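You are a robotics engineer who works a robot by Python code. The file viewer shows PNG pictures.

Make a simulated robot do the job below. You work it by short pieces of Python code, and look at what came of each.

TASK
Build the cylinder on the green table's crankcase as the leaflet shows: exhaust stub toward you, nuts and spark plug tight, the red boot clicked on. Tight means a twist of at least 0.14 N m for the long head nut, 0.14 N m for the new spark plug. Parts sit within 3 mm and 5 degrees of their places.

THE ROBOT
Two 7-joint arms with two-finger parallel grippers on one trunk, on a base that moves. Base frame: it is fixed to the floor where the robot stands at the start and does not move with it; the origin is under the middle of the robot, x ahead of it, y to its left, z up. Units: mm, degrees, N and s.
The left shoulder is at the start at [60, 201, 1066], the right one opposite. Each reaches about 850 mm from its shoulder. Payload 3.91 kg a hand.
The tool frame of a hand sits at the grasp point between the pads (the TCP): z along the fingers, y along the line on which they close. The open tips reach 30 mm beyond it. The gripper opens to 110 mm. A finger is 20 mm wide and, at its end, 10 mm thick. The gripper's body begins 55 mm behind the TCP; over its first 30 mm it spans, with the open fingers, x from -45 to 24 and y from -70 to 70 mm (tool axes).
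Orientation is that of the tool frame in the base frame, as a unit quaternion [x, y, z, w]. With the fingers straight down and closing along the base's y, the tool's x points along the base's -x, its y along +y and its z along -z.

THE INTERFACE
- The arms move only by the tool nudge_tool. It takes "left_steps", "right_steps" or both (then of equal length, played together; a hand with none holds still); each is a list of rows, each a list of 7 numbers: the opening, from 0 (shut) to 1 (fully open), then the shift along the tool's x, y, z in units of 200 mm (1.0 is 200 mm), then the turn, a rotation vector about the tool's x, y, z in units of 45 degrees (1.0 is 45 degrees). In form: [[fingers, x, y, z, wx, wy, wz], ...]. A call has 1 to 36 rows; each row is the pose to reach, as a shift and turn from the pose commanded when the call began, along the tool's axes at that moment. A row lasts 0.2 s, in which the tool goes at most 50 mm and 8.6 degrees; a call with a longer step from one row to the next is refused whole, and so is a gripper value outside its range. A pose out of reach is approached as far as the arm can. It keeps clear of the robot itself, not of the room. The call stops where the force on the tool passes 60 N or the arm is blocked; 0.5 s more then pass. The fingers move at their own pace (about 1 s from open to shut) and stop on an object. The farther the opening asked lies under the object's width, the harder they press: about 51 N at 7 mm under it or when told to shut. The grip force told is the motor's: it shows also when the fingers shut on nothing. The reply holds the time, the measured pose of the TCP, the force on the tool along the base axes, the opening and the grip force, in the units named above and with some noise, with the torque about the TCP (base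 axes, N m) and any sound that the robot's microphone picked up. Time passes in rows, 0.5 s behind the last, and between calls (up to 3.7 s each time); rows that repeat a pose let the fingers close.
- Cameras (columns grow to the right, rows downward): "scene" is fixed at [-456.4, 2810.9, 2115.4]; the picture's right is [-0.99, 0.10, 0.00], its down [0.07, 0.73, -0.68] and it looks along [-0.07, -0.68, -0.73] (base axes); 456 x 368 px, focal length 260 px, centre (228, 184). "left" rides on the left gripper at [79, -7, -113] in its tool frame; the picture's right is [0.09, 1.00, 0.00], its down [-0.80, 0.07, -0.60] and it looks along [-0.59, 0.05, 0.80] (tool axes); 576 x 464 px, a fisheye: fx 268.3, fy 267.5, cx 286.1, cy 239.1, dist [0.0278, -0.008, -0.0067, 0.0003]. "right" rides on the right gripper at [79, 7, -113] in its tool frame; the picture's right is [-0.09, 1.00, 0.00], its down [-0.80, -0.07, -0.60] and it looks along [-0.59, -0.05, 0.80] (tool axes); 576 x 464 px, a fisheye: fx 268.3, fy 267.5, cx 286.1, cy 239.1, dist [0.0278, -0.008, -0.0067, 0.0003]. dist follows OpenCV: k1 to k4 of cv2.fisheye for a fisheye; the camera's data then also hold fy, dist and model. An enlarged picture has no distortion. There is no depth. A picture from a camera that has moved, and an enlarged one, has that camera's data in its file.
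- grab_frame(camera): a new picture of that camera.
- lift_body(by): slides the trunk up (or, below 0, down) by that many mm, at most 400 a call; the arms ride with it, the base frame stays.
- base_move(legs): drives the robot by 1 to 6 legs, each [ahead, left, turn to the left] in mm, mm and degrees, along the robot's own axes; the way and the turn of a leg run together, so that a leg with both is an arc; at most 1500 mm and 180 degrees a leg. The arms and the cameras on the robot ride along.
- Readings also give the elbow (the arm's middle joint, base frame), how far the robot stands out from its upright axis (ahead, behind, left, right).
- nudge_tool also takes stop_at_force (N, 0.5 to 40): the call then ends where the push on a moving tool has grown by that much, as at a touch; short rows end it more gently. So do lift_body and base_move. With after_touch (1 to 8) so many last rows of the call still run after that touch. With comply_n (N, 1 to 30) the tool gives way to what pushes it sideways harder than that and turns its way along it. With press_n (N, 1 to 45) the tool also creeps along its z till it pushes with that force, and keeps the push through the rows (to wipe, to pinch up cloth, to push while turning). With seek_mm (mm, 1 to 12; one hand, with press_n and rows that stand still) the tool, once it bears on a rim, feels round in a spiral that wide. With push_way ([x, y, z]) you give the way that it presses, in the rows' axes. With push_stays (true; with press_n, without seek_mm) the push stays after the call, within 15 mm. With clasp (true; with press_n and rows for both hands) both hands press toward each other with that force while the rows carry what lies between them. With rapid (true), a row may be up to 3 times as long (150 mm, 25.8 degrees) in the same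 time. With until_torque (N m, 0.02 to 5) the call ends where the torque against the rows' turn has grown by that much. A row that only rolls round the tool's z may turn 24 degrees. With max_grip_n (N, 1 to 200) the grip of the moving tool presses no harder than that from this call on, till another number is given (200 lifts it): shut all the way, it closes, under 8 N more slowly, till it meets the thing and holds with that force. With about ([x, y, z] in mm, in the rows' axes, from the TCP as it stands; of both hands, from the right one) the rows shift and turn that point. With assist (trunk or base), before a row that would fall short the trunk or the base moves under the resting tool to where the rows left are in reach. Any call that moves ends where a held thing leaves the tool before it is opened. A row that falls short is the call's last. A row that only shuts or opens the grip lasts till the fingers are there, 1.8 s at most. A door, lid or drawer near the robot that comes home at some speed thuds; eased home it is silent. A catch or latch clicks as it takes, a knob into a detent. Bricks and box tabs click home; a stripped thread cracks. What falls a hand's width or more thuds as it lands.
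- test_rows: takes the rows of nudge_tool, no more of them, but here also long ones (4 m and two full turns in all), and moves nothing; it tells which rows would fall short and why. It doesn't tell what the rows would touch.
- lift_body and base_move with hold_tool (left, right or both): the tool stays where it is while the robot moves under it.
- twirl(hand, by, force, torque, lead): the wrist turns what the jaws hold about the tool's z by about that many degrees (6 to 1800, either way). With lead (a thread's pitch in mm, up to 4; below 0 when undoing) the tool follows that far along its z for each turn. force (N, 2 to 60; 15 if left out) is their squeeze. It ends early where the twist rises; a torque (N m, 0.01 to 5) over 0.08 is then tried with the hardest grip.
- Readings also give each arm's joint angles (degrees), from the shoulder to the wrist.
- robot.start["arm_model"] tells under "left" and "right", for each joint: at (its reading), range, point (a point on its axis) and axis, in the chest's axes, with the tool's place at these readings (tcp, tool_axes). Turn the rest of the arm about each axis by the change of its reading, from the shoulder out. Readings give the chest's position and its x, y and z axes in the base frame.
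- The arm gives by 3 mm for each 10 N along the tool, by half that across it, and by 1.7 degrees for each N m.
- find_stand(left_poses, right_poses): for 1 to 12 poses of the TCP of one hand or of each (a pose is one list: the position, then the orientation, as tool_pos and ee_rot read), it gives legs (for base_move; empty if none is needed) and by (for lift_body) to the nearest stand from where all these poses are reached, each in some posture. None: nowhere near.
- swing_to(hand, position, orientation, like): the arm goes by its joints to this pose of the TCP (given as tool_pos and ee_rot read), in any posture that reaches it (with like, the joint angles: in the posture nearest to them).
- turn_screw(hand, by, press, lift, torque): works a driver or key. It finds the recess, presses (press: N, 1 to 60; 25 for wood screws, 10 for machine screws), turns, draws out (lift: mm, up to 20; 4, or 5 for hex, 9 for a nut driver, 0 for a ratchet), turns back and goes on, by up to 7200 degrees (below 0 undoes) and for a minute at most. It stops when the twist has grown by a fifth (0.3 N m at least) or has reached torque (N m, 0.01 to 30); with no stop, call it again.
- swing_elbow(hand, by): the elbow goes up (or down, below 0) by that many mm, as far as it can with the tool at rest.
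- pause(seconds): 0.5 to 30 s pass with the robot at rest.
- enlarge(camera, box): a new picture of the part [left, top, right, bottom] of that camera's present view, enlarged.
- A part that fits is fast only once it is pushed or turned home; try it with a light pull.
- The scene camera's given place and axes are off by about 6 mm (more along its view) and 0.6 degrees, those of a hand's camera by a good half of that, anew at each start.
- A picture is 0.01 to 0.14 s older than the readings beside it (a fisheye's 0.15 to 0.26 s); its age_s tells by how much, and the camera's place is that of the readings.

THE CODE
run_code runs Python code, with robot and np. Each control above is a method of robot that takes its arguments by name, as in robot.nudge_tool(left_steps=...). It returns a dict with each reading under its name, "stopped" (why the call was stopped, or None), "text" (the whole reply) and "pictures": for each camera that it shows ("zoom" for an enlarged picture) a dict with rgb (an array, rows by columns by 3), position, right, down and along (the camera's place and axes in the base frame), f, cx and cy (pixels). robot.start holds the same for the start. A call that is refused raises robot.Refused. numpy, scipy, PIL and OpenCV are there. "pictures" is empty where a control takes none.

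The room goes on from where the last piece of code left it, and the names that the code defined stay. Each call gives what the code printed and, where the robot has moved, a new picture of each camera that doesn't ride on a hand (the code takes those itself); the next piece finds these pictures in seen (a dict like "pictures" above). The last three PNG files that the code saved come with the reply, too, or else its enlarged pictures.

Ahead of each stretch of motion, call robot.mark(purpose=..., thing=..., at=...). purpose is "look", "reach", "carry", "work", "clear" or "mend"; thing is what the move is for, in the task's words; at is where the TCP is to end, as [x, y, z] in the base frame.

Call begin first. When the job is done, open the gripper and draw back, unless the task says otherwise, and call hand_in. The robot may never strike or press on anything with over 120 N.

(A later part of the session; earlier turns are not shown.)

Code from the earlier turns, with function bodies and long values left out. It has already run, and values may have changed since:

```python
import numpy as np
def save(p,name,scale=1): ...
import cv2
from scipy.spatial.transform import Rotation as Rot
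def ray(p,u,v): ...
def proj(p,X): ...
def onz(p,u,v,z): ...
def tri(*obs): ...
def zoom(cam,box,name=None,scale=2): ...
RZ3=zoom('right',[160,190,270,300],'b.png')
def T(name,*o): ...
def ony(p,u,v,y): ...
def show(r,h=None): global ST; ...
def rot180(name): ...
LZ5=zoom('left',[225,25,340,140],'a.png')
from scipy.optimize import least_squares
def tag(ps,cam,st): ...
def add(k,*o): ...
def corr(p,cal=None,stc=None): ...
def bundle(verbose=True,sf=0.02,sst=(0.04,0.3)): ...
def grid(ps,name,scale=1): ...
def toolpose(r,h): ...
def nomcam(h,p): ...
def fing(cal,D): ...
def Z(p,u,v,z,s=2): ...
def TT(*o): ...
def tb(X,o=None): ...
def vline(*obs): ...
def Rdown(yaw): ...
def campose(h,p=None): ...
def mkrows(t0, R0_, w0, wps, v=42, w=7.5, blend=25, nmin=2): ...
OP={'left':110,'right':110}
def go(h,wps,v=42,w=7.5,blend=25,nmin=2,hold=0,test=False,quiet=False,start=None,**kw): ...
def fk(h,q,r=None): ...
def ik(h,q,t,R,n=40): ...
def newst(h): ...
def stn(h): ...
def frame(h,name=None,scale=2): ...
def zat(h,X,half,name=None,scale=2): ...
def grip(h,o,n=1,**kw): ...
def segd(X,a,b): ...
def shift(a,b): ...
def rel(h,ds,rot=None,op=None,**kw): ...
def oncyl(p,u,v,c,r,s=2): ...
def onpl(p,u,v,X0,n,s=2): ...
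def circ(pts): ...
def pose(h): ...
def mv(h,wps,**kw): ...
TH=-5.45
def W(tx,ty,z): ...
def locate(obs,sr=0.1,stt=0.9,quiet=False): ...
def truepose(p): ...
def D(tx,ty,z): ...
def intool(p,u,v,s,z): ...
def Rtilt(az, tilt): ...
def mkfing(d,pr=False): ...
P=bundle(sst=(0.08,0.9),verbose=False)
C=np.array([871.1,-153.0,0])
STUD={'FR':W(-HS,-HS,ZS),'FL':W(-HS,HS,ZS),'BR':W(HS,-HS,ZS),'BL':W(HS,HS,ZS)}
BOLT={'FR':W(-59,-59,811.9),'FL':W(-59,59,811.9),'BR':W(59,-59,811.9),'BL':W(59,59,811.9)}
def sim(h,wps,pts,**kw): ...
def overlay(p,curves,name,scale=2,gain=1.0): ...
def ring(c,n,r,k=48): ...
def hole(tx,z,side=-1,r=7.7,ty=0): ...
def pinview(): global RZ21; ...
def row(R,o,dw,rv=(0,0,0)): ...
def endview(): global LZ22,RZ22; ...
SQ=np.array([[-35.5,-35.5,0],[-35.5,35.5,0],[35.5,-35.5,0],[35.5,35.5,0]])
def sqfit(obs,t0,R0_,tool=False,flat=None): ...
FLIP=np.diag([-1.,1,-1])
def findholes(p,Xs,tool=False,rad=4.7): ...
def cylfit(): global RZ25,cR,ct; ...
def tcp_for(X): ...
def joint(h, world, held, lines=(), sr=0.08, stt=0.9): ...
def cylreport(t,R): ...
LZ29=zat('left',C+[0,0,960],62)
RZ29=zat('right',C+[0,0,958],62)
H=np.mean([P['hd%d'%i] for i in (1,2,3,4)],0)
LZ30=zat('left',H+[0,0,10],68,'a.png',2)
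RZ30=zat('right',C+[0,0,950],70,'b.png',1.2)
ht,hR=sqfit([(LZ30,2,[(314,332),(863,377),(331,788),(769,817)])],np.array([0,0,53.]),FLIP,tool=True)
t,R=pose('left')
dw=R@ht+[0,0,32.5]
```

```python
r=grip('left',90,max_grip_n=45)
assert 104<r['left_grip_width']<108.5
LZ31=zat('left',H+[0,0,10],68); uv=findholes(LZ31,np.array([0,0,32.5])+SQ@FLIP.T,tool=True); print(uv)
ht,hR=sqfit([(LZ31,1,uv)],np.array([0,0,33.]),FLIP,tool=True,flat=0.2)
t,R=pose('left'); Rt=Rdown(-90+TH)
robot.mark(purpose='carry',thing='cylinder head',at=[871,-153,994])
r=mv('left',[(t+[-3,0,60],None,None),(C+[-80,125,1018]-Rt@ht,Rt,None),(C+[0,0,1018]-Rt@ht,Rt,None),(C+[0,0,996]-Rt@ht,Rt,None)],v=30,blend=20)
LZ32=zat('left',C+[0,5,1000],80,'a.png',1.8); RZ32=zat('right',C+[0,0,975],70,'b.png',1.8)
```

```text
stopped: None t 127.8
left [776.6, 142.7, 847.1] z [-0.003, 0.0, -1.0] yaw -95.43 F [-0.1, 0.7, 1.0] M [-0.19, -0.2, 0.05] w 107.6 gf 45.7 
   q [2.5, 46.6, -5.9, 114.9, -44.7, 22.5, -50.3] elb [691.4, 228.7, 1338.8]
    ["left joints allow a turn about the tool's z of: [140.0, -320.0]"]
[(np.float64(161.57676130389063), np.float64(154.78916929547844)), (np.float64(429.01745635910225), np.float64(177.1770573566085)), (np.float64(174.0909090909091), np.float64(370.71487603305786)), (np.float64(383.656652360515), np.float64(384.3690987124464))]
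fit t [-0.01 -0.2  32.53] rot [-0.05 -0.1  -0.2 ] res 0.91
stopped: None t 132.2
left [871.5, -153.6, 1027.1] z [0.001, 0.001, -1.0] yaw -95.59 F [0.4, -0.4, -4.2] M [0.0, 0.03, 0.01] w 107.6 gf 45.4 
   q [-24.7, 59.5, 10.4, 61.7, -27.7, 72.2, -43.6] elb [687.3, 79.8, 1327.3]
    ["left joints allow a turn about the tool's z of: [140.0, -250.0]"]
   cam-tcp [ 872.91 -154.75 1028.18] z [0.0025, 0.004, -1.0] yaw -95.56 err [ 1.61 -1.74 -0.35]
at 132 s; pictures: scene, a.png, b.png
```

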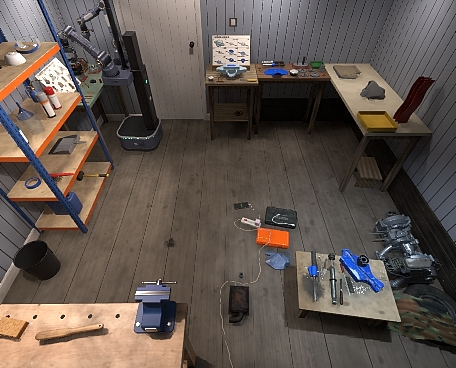

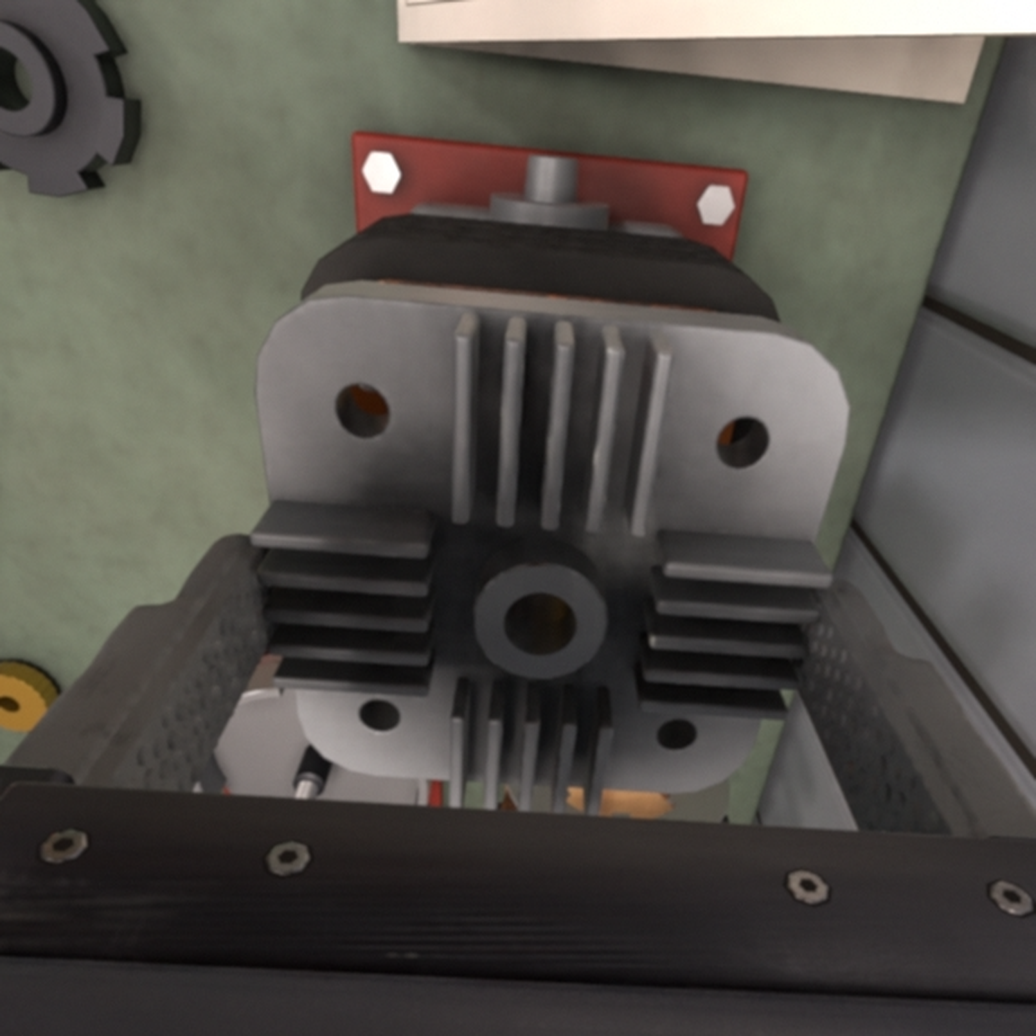

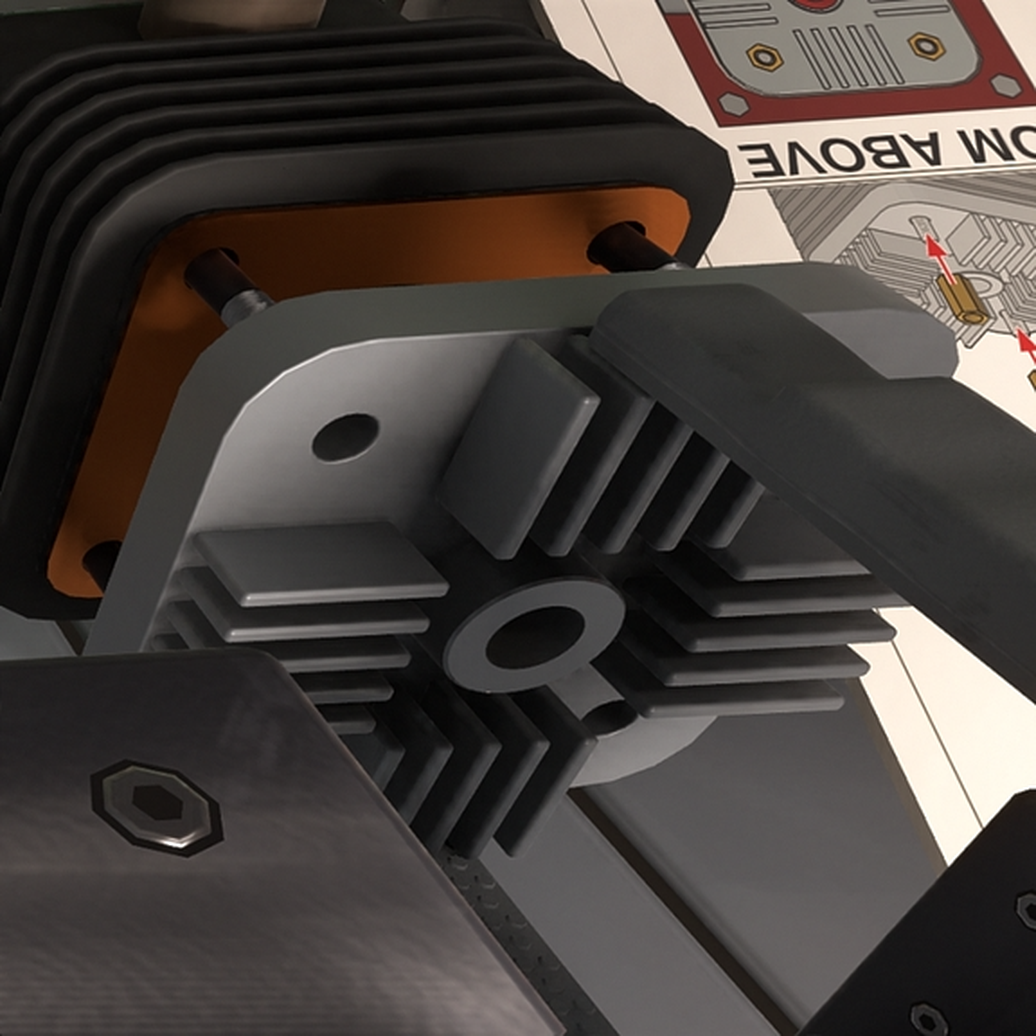

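```python
def track(pa,pb,uv,sa,k=14,rng=8):
    # pixel uv (display scale sa) of picture pa, found again in pb from nearly the same camera place
    A=np.asarray(pa['rgb']).astype(np.float32); B=np.asarray(pb['rgb']).astype(np.float32); sc=pb['f']/pa['f']
    Mx=np.array([[sc,0,pb['cx']-.5-sc*(pa['cx']-.5)],[0,sc,pb['cy']-.5-sc*(pa['cy']-.5)]]); Aw=cv2.warpAffine(A,Mx,B.shape[1::-1])
    u,v=Mx@[uv[0]/sa-.5,uv[1]/sa-.5,1]; ui,vi=int(round(u)),int(round(v))
    m=cv2.matchTemplate(B[vi-k-rng:vi+k+rng+1,ui-k-rng:ui+k+rng+1],Aw[vi-k:vi+k+1,ui-k:ui+k+1],cv2.TM_CCOEFF_NORMED); j,i=np.unravel_index(m.argmax(),m.shape)
    du=(m[j,i-1]-m[j,i+1])/(2*(m[j,i-1]-2*m[j,i]+m[j,i+1])); dv=(m[j-1,i]-m[j+1,i])/(2*(m[j-1,i]-2*m[j,i]+m[j+1,i]))
    return np.array([i-rng+du,j-rng+dv]),m.max(),Mx
sh=[track(RZ30,RZ32,uv,1.2,k=10) for uv in [(175,225),(472,207),(593,75)]]; print([(a,b) for a,b,c in sh]); Mx=sh[0][2]; d=np.mean([a for a,b,c in sh],0)
tips={k:Mx@[u/1.2-.5,v/1.2-.5,1]+.5+d for k,(u,v) in {'FR':(244,299),'FL':(570,278),'BL':(434,503)}.items()}
s=1.8
ht,hR=sqfit([(LZ32,s,[(363,410),(743,442),(379,715),(677,735)])],np.array([0,0,33.]),FLIP,tool=True,flat=0.3)
t,R=joint('left',[(LZ32,381,172,s,BOLT['FL']),(LZ32,716,205,s,BOLT['BL'])]+[(RZ32,*uv,1,STUD[k]) for k,uv in tips.items()],
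   [(RZ32,346,438,s,ht+hR@SQ[2]),(RZ32,536,637,s,ht+hR@[0,0,12.1])])
e=tb(t+R@(ht+hR@[0,0,-14.5])); rv=np.degrees(Rot.from_matrix(R@hR@Rot.from_euler('z',90-TH,degrees=True).as_matrix()).as_rotvec()); print(e,rv)
print(proj(corr(LZ32),STUD['FL'])*s,proj(corr(LZ32),STUD['FL']+D(0,-3.1,0))*s)
```

```text
[(array([ 2.5 , -0.47]), np.float32(0.7693917)), (array([ 2.77, -0.22]), np.float32(0.9536294)), (array([ 1.97, -0.16]), np.float32(0.95570636))]
fit t [ 0.   -0.1  32.49] rot [-0.03 -0.06 -0.02] res 0.42
joint [ 0.08  0.01  0.05  0.12 -0.36 -1.48 -0.06  0.07 -0.03 -0.42  0.49 -1.67] res [-0.4 -0.7 -0.1 -0.4  0.5 -0.4 -0.9  0.5 -0.1 -0.4  1.  -0.6 -0.4  0.5]
[  2.14  -1.5  979.59] [ 0.24 -0.16 -0.04]
[368.73 373.02] [369.5  388.91]
at 132 s; pictures: none, as the robot has not moved
```

```python
r=rel('left',[D(-2.0,1.4,-0.5),D(-2.0,1.4,-35)],v=2.2,blend=0.4,stop_at_force=8)
LZ33=zat('left',C+[0,5,975],70); RZ33=zat('right',C+[0,0,960],70); grid([LZ33,RZ33],'a.png',1.4)
```

```text
stopped: None t 136.2
left [870.3, -151.2, 994.8] z [0.003, -0.0, -1.0] yaw -95.59 F [1.8, -1.7, 1.1] M [-0.1, 0.18, -0.03] w 107.6 gf 45.2 
   q [-23.8, 61.1, 9.7, 64.9, -28.4, 67.3, -42.7] elb [690.1, 77.5, 1321.5]
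    ["left joints allow a turn about the tool's z of: [140.0, -250.0]"]
   cam-tcp [ 870.32 -152.46  994.93] z [0.0036, 0.0021, -1.0] yaw -95.50 err [-0.74  0.7   1.75]
at 136 s; pictures: scene, a.png
```

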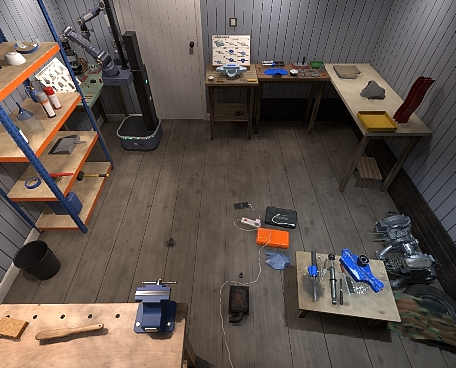

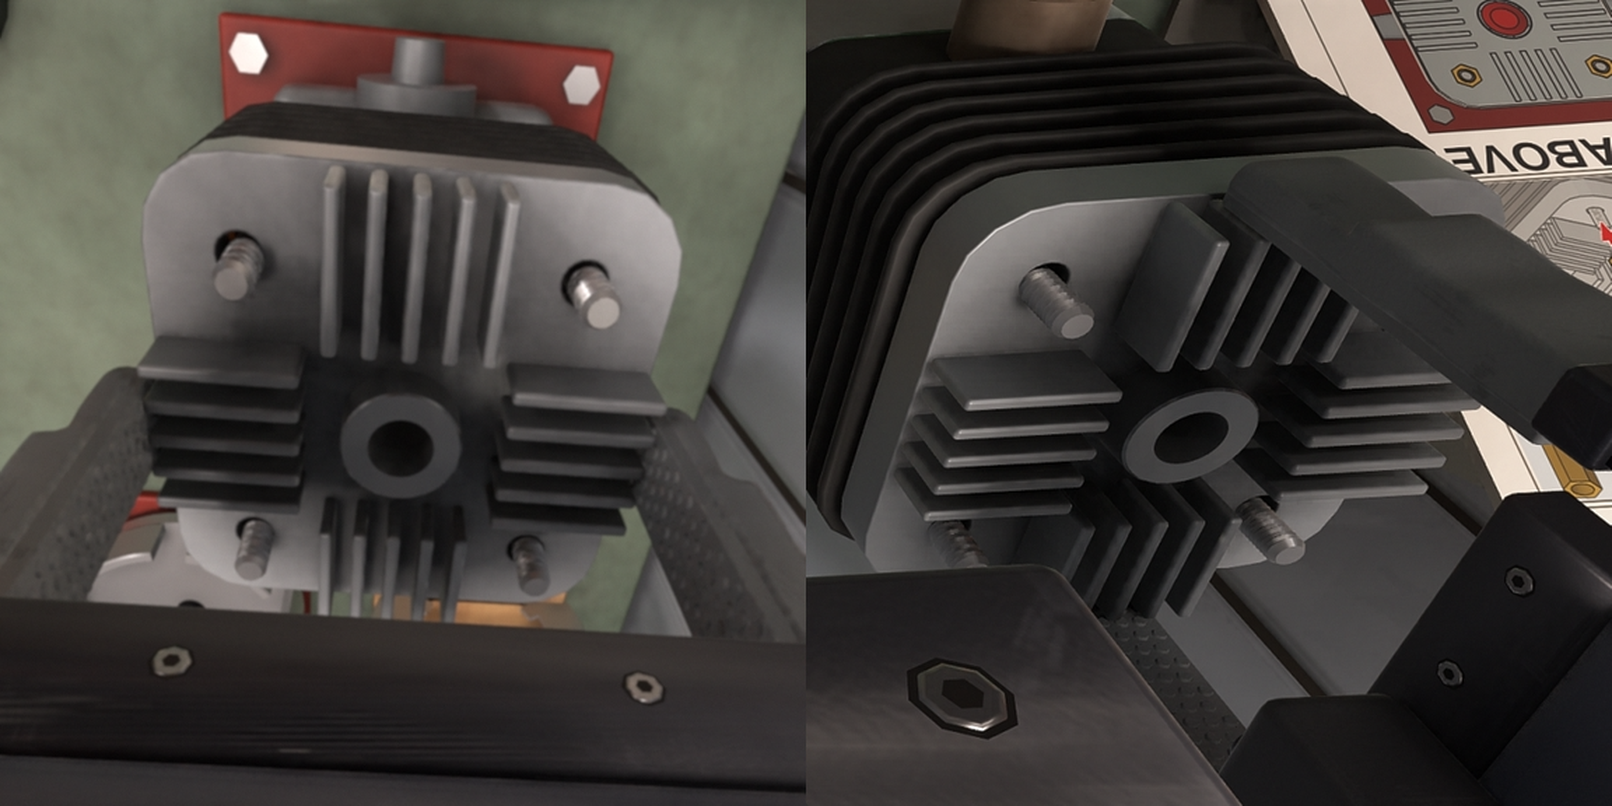

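```python
def az(a,b): return np.degrees(np.arctan2(*(b-a)[[1,0]]))
for k,p,a,b in (('nutA',LZ5,(214,887),(268,885)),('nutB',LZ5,(362,975),(415,973)),('nutC',LZ5,(421,672),(422,741)),('nutD',RZ3,(340,716),(399,718))):
    print(k,(az(Z(p,*a,823.3),Z(p,*b,823.3))+30-90)%60)
robot.mark(purpose='clear',thing='cylinder head',at=[871,-153,1040])
r=grip('left',110,n=2)
t,R=pose('left'); N=P['nutA']
robot.mark(purpose='reach',thing='long head nut',at=list(map(float,(N+[0,0,24]).round())))
r=mv('left',[(t+[0,0,45],R,110),(t+[-60,85,45],R,70),(N+[0,0,120],Rdown(-94),30),(N+[0,0,42],None,28)],blend=12,v=36)
LZ34=zat('left',N,28,'a.png',1.4); RZ34=zat('right',C+[0,0,950],80,'b.png',1.4)
```

```text
nutA 27.15095532164227
nutB 27.228063370012364
nutC 52.75078117088634
nutD 22.47570743783554
stopped: None t 137.7
left [870.5, -151.3, 995.1] z [-0.003, 0.0, -1.0] yaw -95.59 F [0.4, -0.1, -1.2] M [0.03, 0.04, 0.01] w 110.1 gf 0.0 
   q [-23.7, 61.4, 9.8, 64.4, -28.2, 67.7, -42.9] elb [694.0, 79.0, 1320.4]
    ["left joints allow a turn about the tool's z of: [140.0, -250.0]"]
stopped: None t 140.5
left [761.2, 6.7, 861.5] z [-0.002, -0.004, -1.0] yaw -93.97 F [0.8, 0.3, 0.0] M [-0.02, 0.0, 0.0] w 29.1 gf 0.1 
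   q [-15.8, 52.9, -1.8, 110.4, -40.8, 27.8, -31.7] elb [692.7, 136.6, 1341.6]
    ["left joints allow a turn about the tool's z of: [160.0, -290.0]"]
   cam-tcp [760.17   5.46 862.65] z [0.0003, -0.0031, -1.0] yaw -94.04 err [-1.48  0.9  -2.78]
at 141 s; pictures: scene, a.png, b.png
```

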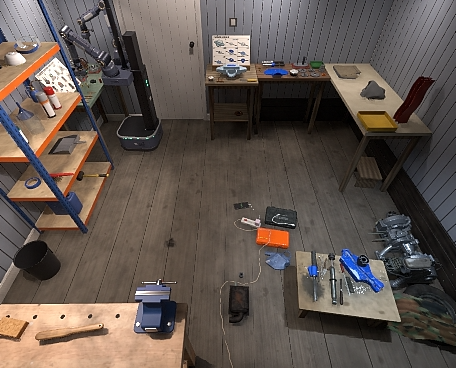

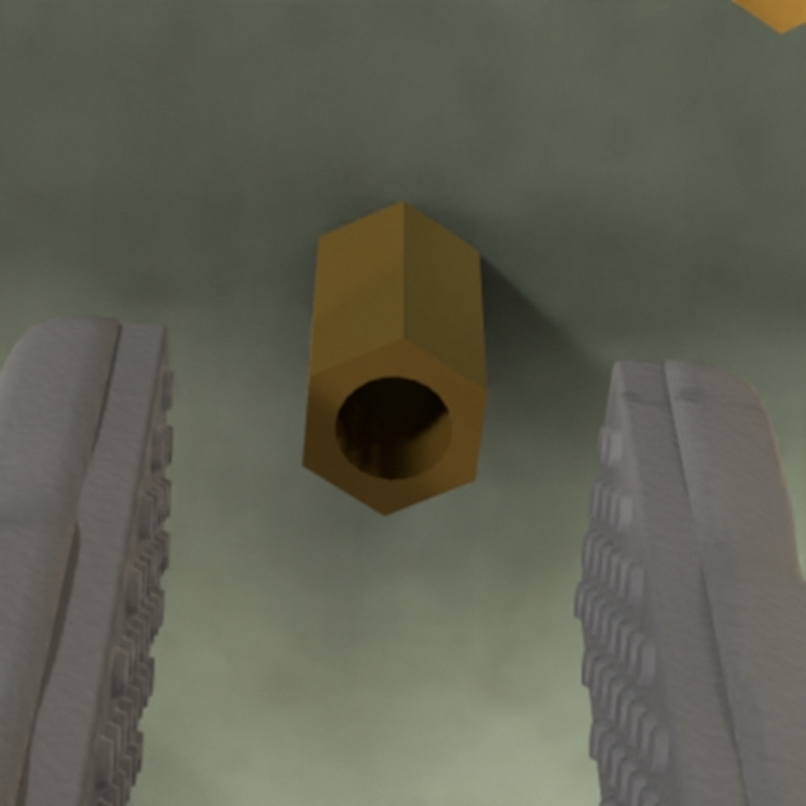

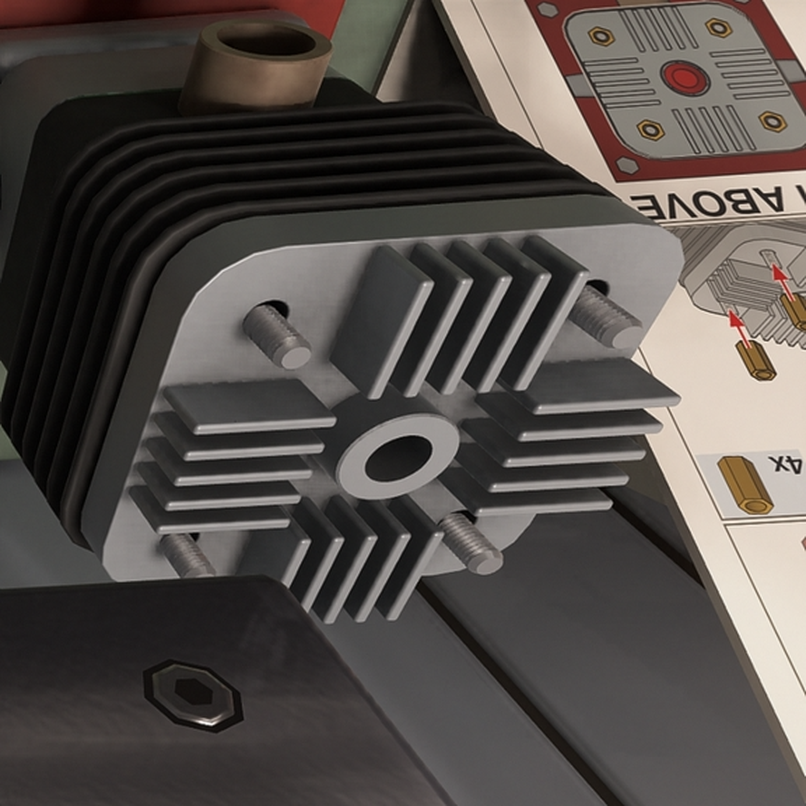

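```python
def hexv(c,phi,Rn,Rm=np.eye(3),dz=0):
    a=np.radians(phi+60*np.arange(6)); return np.array(c)+np.c_[Rn*np.cos(a),Rn*np.sin(a),np.full(6,dz)]@Rm.T
q=corr(nomcam('left',LZ34)); top=np.array([(404,338),(486,388),(476,481),(386,516),(303,464),(311,373)])/1.4; bot=np.array([(404,202),(479,251),(319,237)])/1.4
for z in (37.8,38.8,39.8):
    f=lambda x:np.r_[(proj(q,hexv([x[0],x[1],z],x[2],x[3]))-top).ravel(),(proj(q,hexv([x[0],x[1],z],x[2],x[3],dz=x[4])[[0,1,5]])-bot).ravel()]
    o=least_squares(f,[0,0,0,7.5,24]); print(z,o.x,np.abs(o.fun).max())
print('hole',np.linalg.norm(intool(LZ34,336,426,1.4,38.8)-intool(LZ34,452,431,1.4,38.8)))
t,R=pose('left'); print(R.T@(N-t))
```

```text
37.8 [-1.21  0.95  0.76  7.49 23.75] 1.5974758216049736
38.8 [-1.76  0.99  0.76  7.54 23.9 ] 1.5974758324783238
39.8 [-2.31  1.03  0.76  7.59 24.05] 1.5974736945146333
hole 8.633135887241744
[-1.32  1.07 38.65]
at 141 s; pictures: none, as the robot has not moved
```

```python
from scipy.ndimage import map_coordinates, gaussian_filter
from scipy.optimize import minimize
RN=7.52; HN=23.75
def nutcurves(x,side=True):
    c=x[:3]; Rm=Rot.from_rotvec(np.radians([0,x[4],0])).as_matrix(); V=hexv(c,x[3],RN,Rm); B=hexv(c,x[3],RN,Rm,HN); u=np.linspace(.12,.88,7)[:,None]
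    cs=[V[i]*(1-u)+V[(i+1)%6]*u for i in range(6)]
    a=np.linspace(0,2*np.pi,33); cs.append(c+np.c_[4.3*np.cos(a),4.3*np.sin(a),0*a]@Rm.T)
    if side:
        for i in range(6):
            if np.cos(np.radians(x[3]+60*i+30))>0.4: cs.append(B[i]*(1-u)+B[(i+1)%6]*u)
    return cs
def edgefit(p,model,x0,free,steps,prior=None,tool=True,sig=(5,2.5,1.2)):
    q=corr(nomcam(p['cam'],p)) if tool else corr(p); im=np.sqrt(np.asarray(p['rgb']).astype(float)); x=np.array(x0,float); free=list(free); steps=np.array(steps,float)
    for sg in sig:
        gx=[gaussian_filter(im[...,c],sg,order=(0,1)) for c in range(3)]; gy=[gaussian_filter(im[...,c],sg,order=(1,0)) for c in range(3)]
        def cost(y):
            z=x.copy(); z[free]+=y*steps; P_=[];N_=[]
            for cv in model(z):
                uv=proj(q,cv); tg=np.gradient(uv,axis=0); tg/=np.linalg.norm(tg,axis=1)[:,None]; P_.append(uv); N_.append(tg)
            uv=np.vstack(P_); tg=np.vstack(N_); co=[uv[:,1]-.5,uv[:,0]-.5]
            g=np.sqrt(sum((map_coordinates(gx[c],co,order=1)*tg[:,1]-map_coordinates(gy[c],co,order=1)*tg[:,0])**2 for c in range(3)))
            return -np.mean(np.sqrt(g*sg))+(prior(z) if prior else 0)
        best=None
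        starts=[np.zeros(len(free))]
        if sg==sig[0]:
            cand=[np.r_[a,b,np.zeros(len(free)-2)] for a in np.arange(-4,4.1,.5) for b in np.arange(-4,4.1,.5)]; starts=sorted(cand,key=cost)[:2]
        for y0 in starts:
            o=minimize(cost,y0,method='Nelder-Mead',options=dict(initial_simplex=np.vstack([y0,y0+np.eye(len(free))*sg/5]),xatol=.01,fatol=1e-5,maxfev=500))
            if best is None or o.fun<best.fun: best=o
        x[free]+=best.x*steps
    return x,-best.fun
def nutfit(h,x0,tilt=False,sz=1.0,name='a.png',scale=1.1,side=True):
    t,R=campose(h); p=zat(h,t+R@(np.array(x0[:3])+[0,0,8]),22); x0=np.r_[x0,np.zeros(5-len(x0))]
    vd=(x0[:3]-corr(nomcam(h,p))['position']); vd/=vd[2]
    un=lambda y:np.r_[y[:2]+vd[:2]*(y[2]-x0[2]),y[2:]]
    y,sc=edgefit(p,lambda y:nutcurves(un(y),side),x0,[0,1,2,3]+[4]*tilt,[1,1,1,5]+[1]*tilt,prior=lambda y:0.002*((y[2]-x0[2])/sz)**2); x=un(y)
    print('nut in tool',x,'score %.2f'%sc); im=overlay(nomcam(h,p),[np.vstack(nutcurves(x,side))],name,scale,1.4); return x,im
nx,_=nutfit('left',[-1.3,1,38.7,0],name=None)
dw=R@(nx[:3]-[0,0,23.0])
r=rel('left',[dw*[1,1,0.3],dw],rot=[0,0,-nx[3]],op=21,v=6,blend=2)
nx,_=nutfit('left',[0,0,(pose('left')[0]-N)[2],0])
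```

```text
nut in tool [-1.35  0.92 37.89  0.71  0.  ] score 1.00
stopped: None t 141.8
left [761.2, 3.9, 848.2] z [-0.002, -0.004, -1.0] yaw -94.46 F [0.5, 0.3, -0.4] M [-0.07, 0.02, 0.05] w 21.1 gf 0.0 
   q [-16.0, 55.5, -2.6, 109.3, -41.6, 26.2, -31.4] elb [697.5, 130.2, 1333.1]
    ["left joints allow a turn about the tool's z of: [160.0, -290.0]"]
   cam-tcp [761.87   2.67 847.93] z [-0.0011, -0.0029, -1.0] yaw -94.43 err [ 0.88 -1.32  0.17]
nut in tool [ 0.66 -0.69 24.21  0.43  0.  ] score 1.02
at 142 s; pictures: scene, a.png
```

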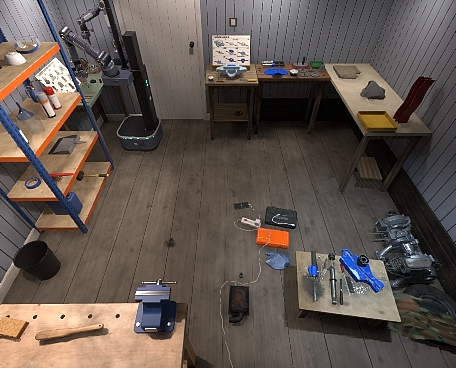

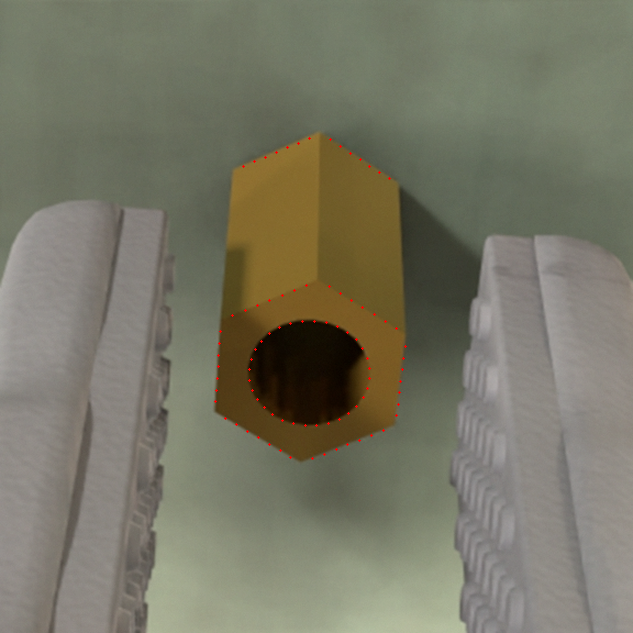

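```python
def closeon(h,d,force=30,o0=21):
    d=[float(a)/200 for a in d]
    r=robot.nudge_tool(**{h+'_steps':[[o0/110]+d+[0,0,0],[o0/110]+d+[0,0,0],[0.0]+d+[0,0,0]]},max_grip_n=force); OP[h]=0; show(r,h); newst('left'); newst('right'); return r
r=closeon('left',[0.4,-0.4,1.2])
nx,_=nutfit('left',[0,0,23,0],name=None)
assert 11<r['left_grip_width']<14
t,R=pose('left'); Rt=Rdown(-94.4); S_=STUD['FL']
robot.mark(purpose='carry',thing='long head nut',at=list(map(float,(S_+[0,0,45]).round())))
nb=nx[:3]+[0,0,HN]
r=mv('left',[(t+[0,0,70],None,None),(S_+[-35,55,22]-Rt@nb,Rt,None),(S_+[0,0,22]-Rt@nb,Rt,None),(S_+[0,0,6]-Rt@nb,Rt,None)],v=32,blend=15)
nx,im=nutfit('left',nx,tilt=True,name=None)
LZ35=zat('left',S_+D(20,-20,5),55,'a.png',1.8); RZ35=zat('right',S_+[0,-15,10],42,'b.png',1.6)
print({k:(proj(corr(LZ35),X)*1.8).round() for k,X in STUD.items()})
```

```text
stopped: None t 143.2
left [760.7, 3.4, 847.7] z [0.008, -0.003, -1.0] yaw -94.62 F [-0.4, 0.0, 0.3] M [0.02, 0.02, -0.02] w 12.2 gf 28.1 
   q [-16.5, 55.6, -3.1, 109.5, -41.9, 25.6, -30.7] elb [696.2, 129.3, 1335.3]
    ["left joints allow a turn about the tool's z of: [160.0, -290.0]"]
nut in tool [ 0.42  0.   22.74 -1.06  0.  ] score 0.97
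stopped: None t 146.0
left [840.4, -115.6, 1028.5] z [-0.003, -0.003, -1.0] yaw -94.46 F [-0.3, 0.6, -0.7] M [-0.03, 0.03, 0.02] w 12.1 gf 27.8 
   q [-22.8, 51.2, 10.1, 76.4, -27.6, 66.1, -40.8] elb [671.0, 116.2, 1359.5]
    ["left joints allow a turn about the tool's z of: [150.0, -260.0]"]
   cam-tcp [ 840.86 -116.97 1029.02] z [-0.0028, -0.0015, -1.0] yaw -94.58 err [ 1.76 -2.26  1.22]
nut in tool [ 0.86 -0.05 22.03 -0.63  0.32] score 0.90
{'FR': array([301., 818.]), 'FL': array([347., 343.]), 'BR': array([809., 856.]), 'BL': array([967., 400.])}
at 146 s; pictures: scene, a.png, b.png
```

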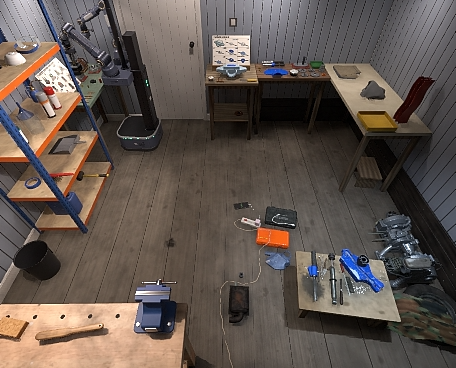

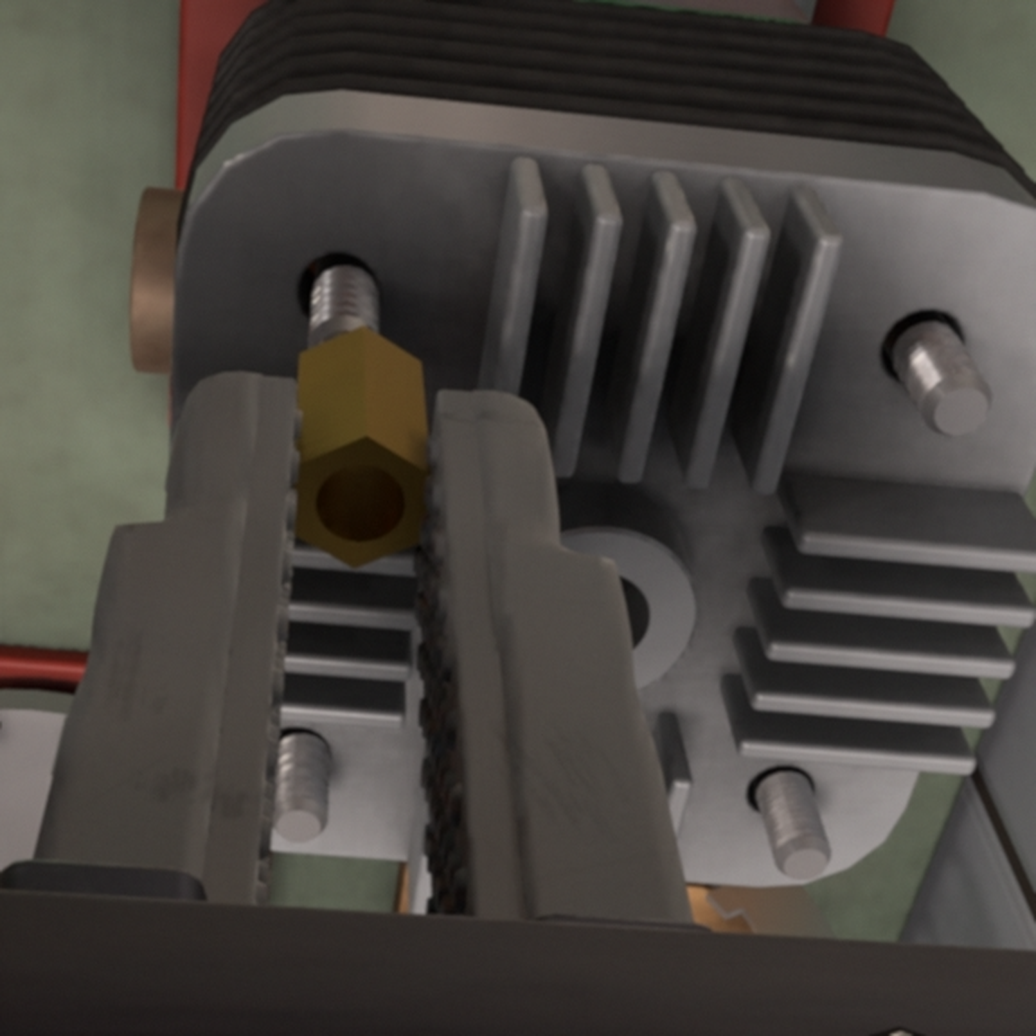

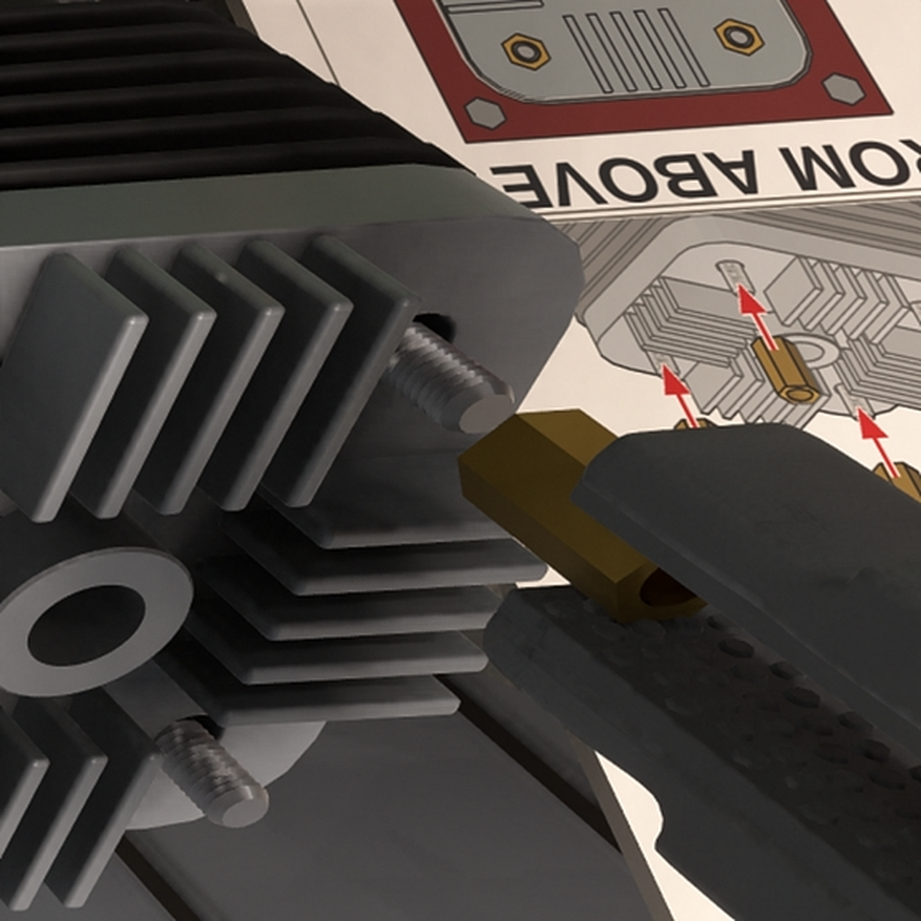

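```python
s=1.8
t,R=locate([(LZ35,960,413,s,STUD['BL']),(LZ35,298,825,s,STUD['FR']),(LZ35,804,864,s,STUD['BR'])])
print('own',tb(t+R@(nx[:3]+[0,0,HN]))-tb(S_))
for z in (22,22.7,23.4):
    vd=(nx[:3]-corr(nomcam('left',LZ35))['position']); vd/=vd[2]; c=nx[:3]+vd*(z-nx[2])
    V=hexv(c,nx[3],RN); B=hexv(c,nx[3],RN,dz=HN)
    t,R=joint('left',[(LZ35,960,413,s,STUD['BL']),(LZ35,298,825,s,STUD['FR']),(LZ35,804,864,s,STUD['BR']),(RZ35,488,415,1.6,STUD['FL']),(RZ35,243,813,1.6,STUD['BL'])],
      [(RZ35,458,459,1.6,B[3]),(RZ35,516,414,1.6,B[4]),(RZ35,580,409,1.6,B[5]),(RZ35,614,585,1.6,V[3])])
    print(z,c,tb(t+R@(c+[0,0,HN]))-tb(S_))
```

```text
locate L54 [0.03 0.02 0.06 0.4  1.38 0.06] res [ 0.1 -0.4  0.   0.5 -0.1 -0.1]
own [ 2.09 -0.23  7.95]
joint [-0.02 -0.08  0.14 -0.22  1.22 -0.76 -0.14  0.04  0.1   0.83  0.66 -2.08] res [ 3.6  0.   0.6  2.3  1.6  1.3 -0.6 -4.4  1.3 -2.3 -0.8  3.1 -2.   2.7
 -0.9  2.4  3.1 -1.9]
22 [ 0.87 -0.05 22.  ] [ 1.89 -0.54  7.24]
joint [ 0.01 -0.05  0.13 -0.21  1.51 -0.07 -0.13  0.02  0.1   0.67  0.58 -2.18] res [ 2.3  0.6  1.5  1.7  1.2  0.7 -0.4 -3.7  1.4 -1.9 -0.9  2.7 -1.9  2.4
 -0.9  2.1  2.8 -2.1]
22.7 [ 0.46 -0.02 22.7 ] [ 1.79 -0.57  7.17]
joint [ 0.05 -0.02  0.12 -0.2   1.81  0.61 -0.13  0.    0.11  0.51  0.5  -2.29] res [ 1.1  1.2  2.5  1.1  0.8  0.1 -0.1 -3.   1.5 -1.5 -0.9  2.4 -1.9  2.2
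 -0.8  1.9  2.5 -2.3]
23.4 [ 0.04  0.01 23.4 ] [ 1.69 -0.59  7.1 ]
at 146 s; pictures: none, as the robot has not moved
```

```python
nx[:3]=[0.46,0,22.7]
r=rel('left',[D(-1.6,0.5,-0.6),D(-1.6,0.5,-14)],v=1.6,blend=0.4,stop_at_force=3)
LZ36=zat('left',S_+D(20,-20,5),55); RZ36=zat('right',S_+[0,-15,10],42); grid([LZ36,RZ36],'a.png',1.5)
```

```text
stopped: stopped in row 12 (left hand): the force on the tool changed by as much as was asked; the commanded pose now lies on the row's line, as far along as the tool got t 149.0
left [840.0, -115.1, 1014.2] z [-0.003, -0.003, -1.0] yaw -94.62 F [-0.1, -1.5, -1.3] M [-0.04, -0.07, 0.01] w 12.1 gf 26.8 
   q [-22.6, 52.1, 9.7, 77.7, -28.0, 63.8, -40.3] elb [671.9, 113.1, 1358.3]
    ["left joints allow a turn about the tool's z of: [150.0, -260.0]", "stopped in row 12 (left hand): the force on the tool changed by as much as was asked; the commanded pose now lies on the row's line, as far along as the tool got"]
   cam-tcp [ 837.93 -116.62 1013.71] z [-0.0014, -0.0001, -1.0] yaw -94.58 err [-1.38 -0.3  -1.31]
at 149 s; pictures: scene, a.png
```

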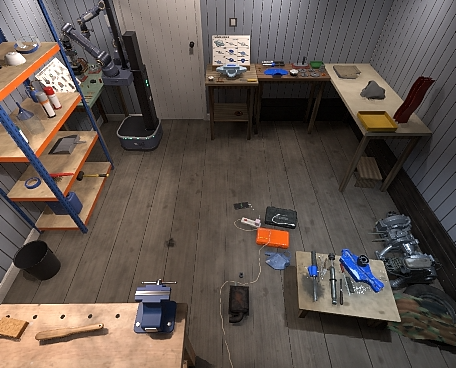

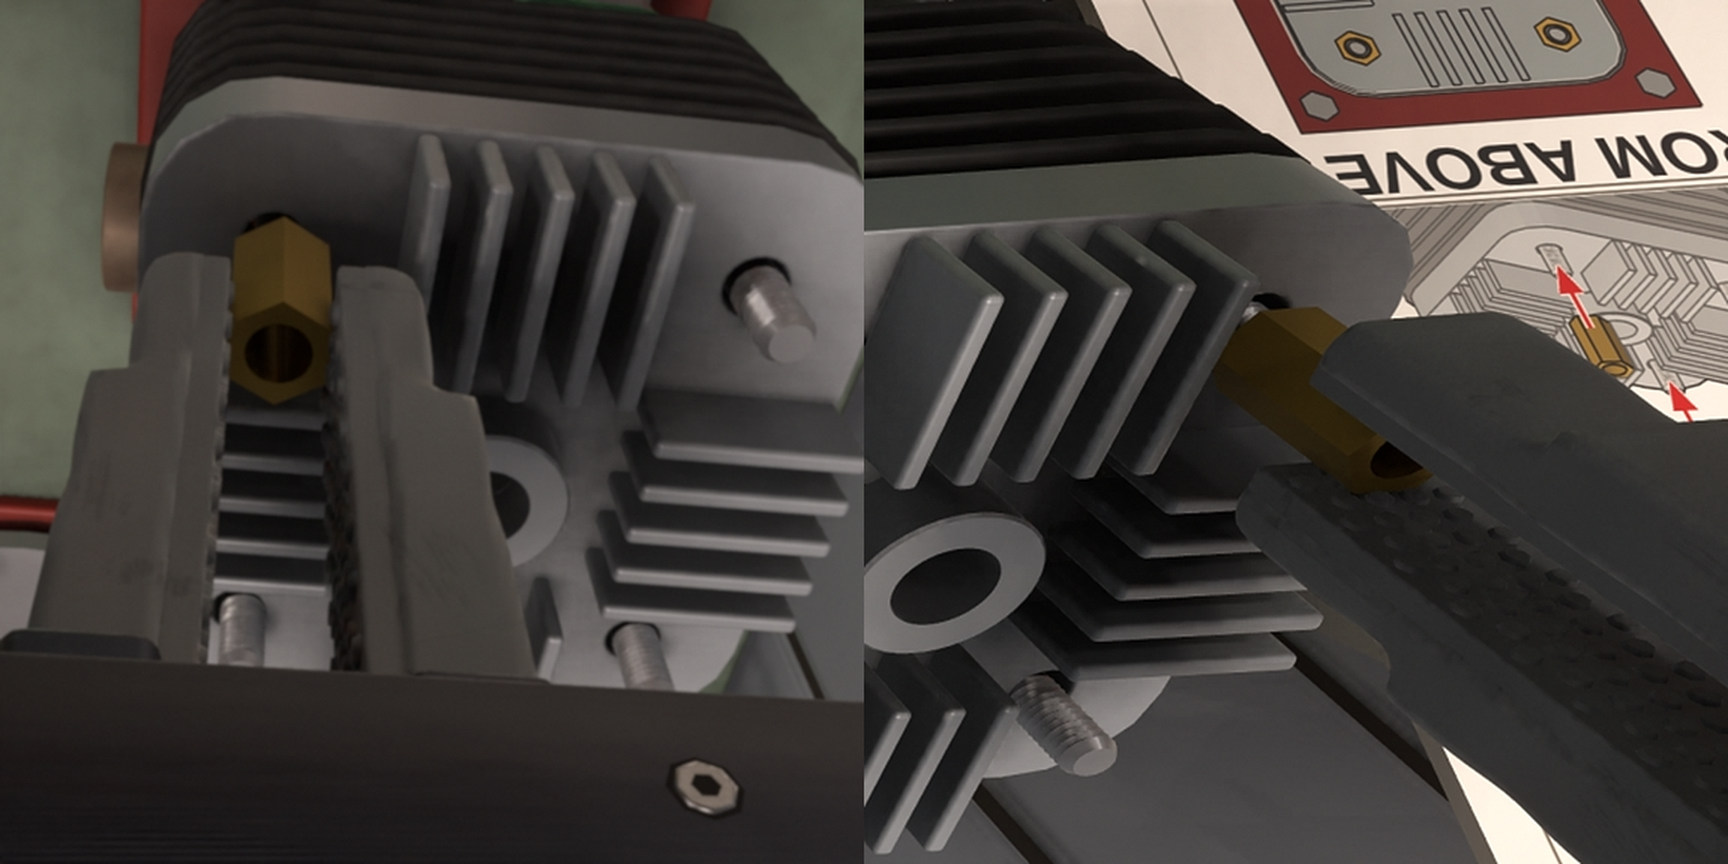

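```python
robot.mark(purpose='work',thing='long head nut',at=list(map(float,(S_+[0,0,34]).round())))
r=rel('left',[D(0,-0.3,-4)],v=1.0,blend=0.3,stop_at_force=5)
RZ37=zat('right',S_+[0,-15,10],42); grid([RZ36,RZ37],'a.png',1.2)
```

```text
stopped: stopped in row 6 (left hand): the force on the tool changed by as much as was asked; the commanded pose now lies on the row's line, as far along as the tool got t 150.6
left [840.0, -115.0, 1014.2] z [-0.002, -0.004, -1.0] yaw -94.62 F [-0.1, -2.3, 0.0] M [-0.02, -0.08, 0.01] w 12.1 gf 27.8 
   q [-22.5, 52.0, 9.8, 77.8, -28.0, 63.7, -40.4] elb [671.9, 113.1, 1358.3]
    ["left joints allow a turn about the tool's z of: [150.0, -260.0]", "stopped in row 6 (left hand): the force on the tool changed by as much as was asked; the commanded pose now lies on the row's line, as far along as the tool got"]
   cam-tcp [ 838.01 -116.58 1013.63] z [-0.0016, -0.0016, -1.0] yaw -94.58 err [0.1  0.33 3.92]
at 151 s; pictures: scene, a.png
```

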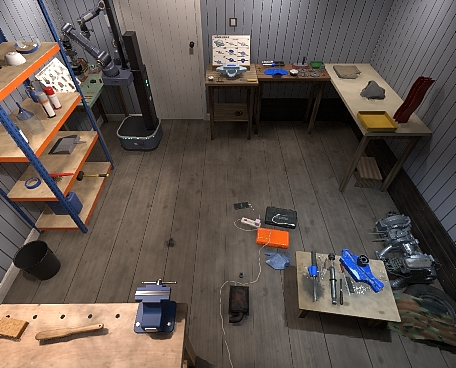

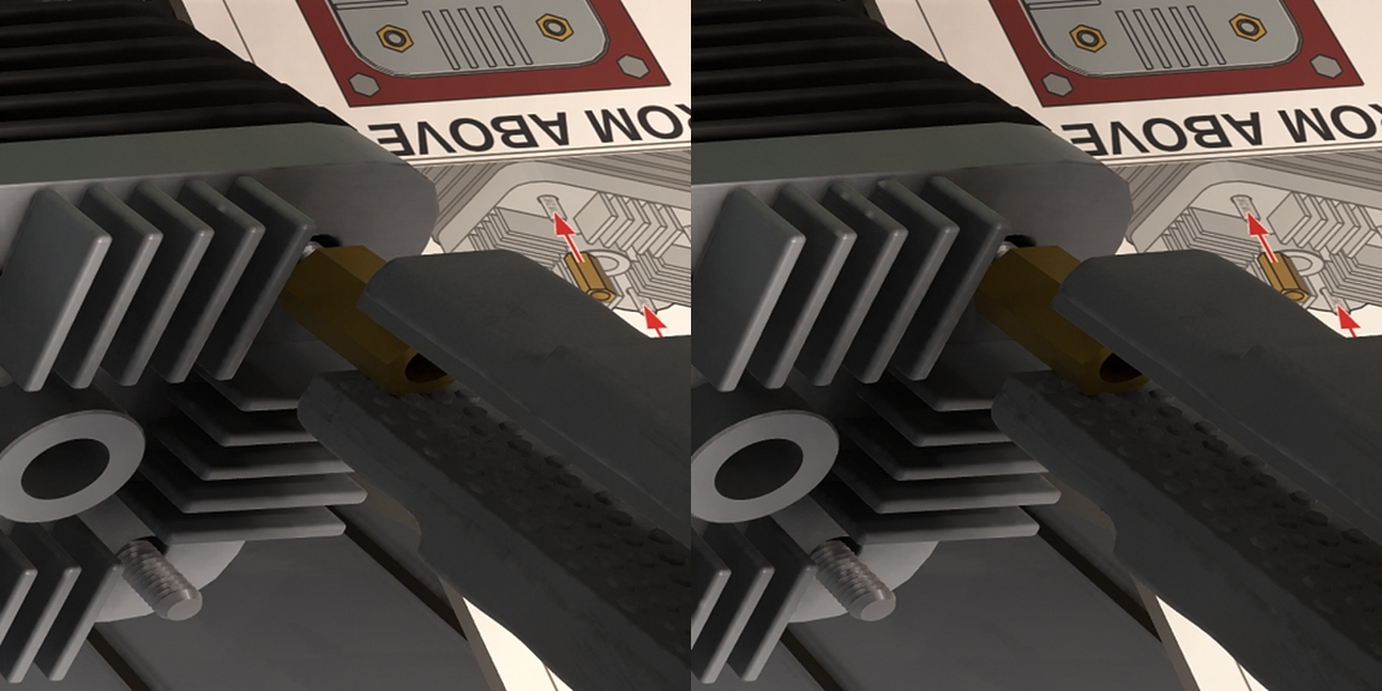

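```python
r=robot.twirl(hand='left',by=360,force=20,torque=0.22,lead=1.5); show(r,'left'); newst('left'); newst('right'); OP['left']=r['left_grip_width']
print(campose('left')[0])
LZ38=zat('left',S_+[0,0,5],40); RZ38=zat('right',S_+[0,-15,10],42); grid([LZ38,RZ38],'a.png',1.5)
```

```text
stopped: None t 167.4
left [839.1, -113.7, 1013.9] z [-0.003, 0.003, -1.0] yaw -95.19 F [0.2, -0.5, -0.5] M [-0.01, -0.03, 0.01] w 20.4 gf 0.0 
   q [-23.7, 52.0, 7.9, 77.7, -26.7, 63.6, -41.7] elb [669.1, 111.4, 1357.5]
    ['fingers rolled: 360.0', 'strokes: 4']
[ 839.01 -114.78 1012.1 ]
at 167 s; pictures: scene, a.png
```

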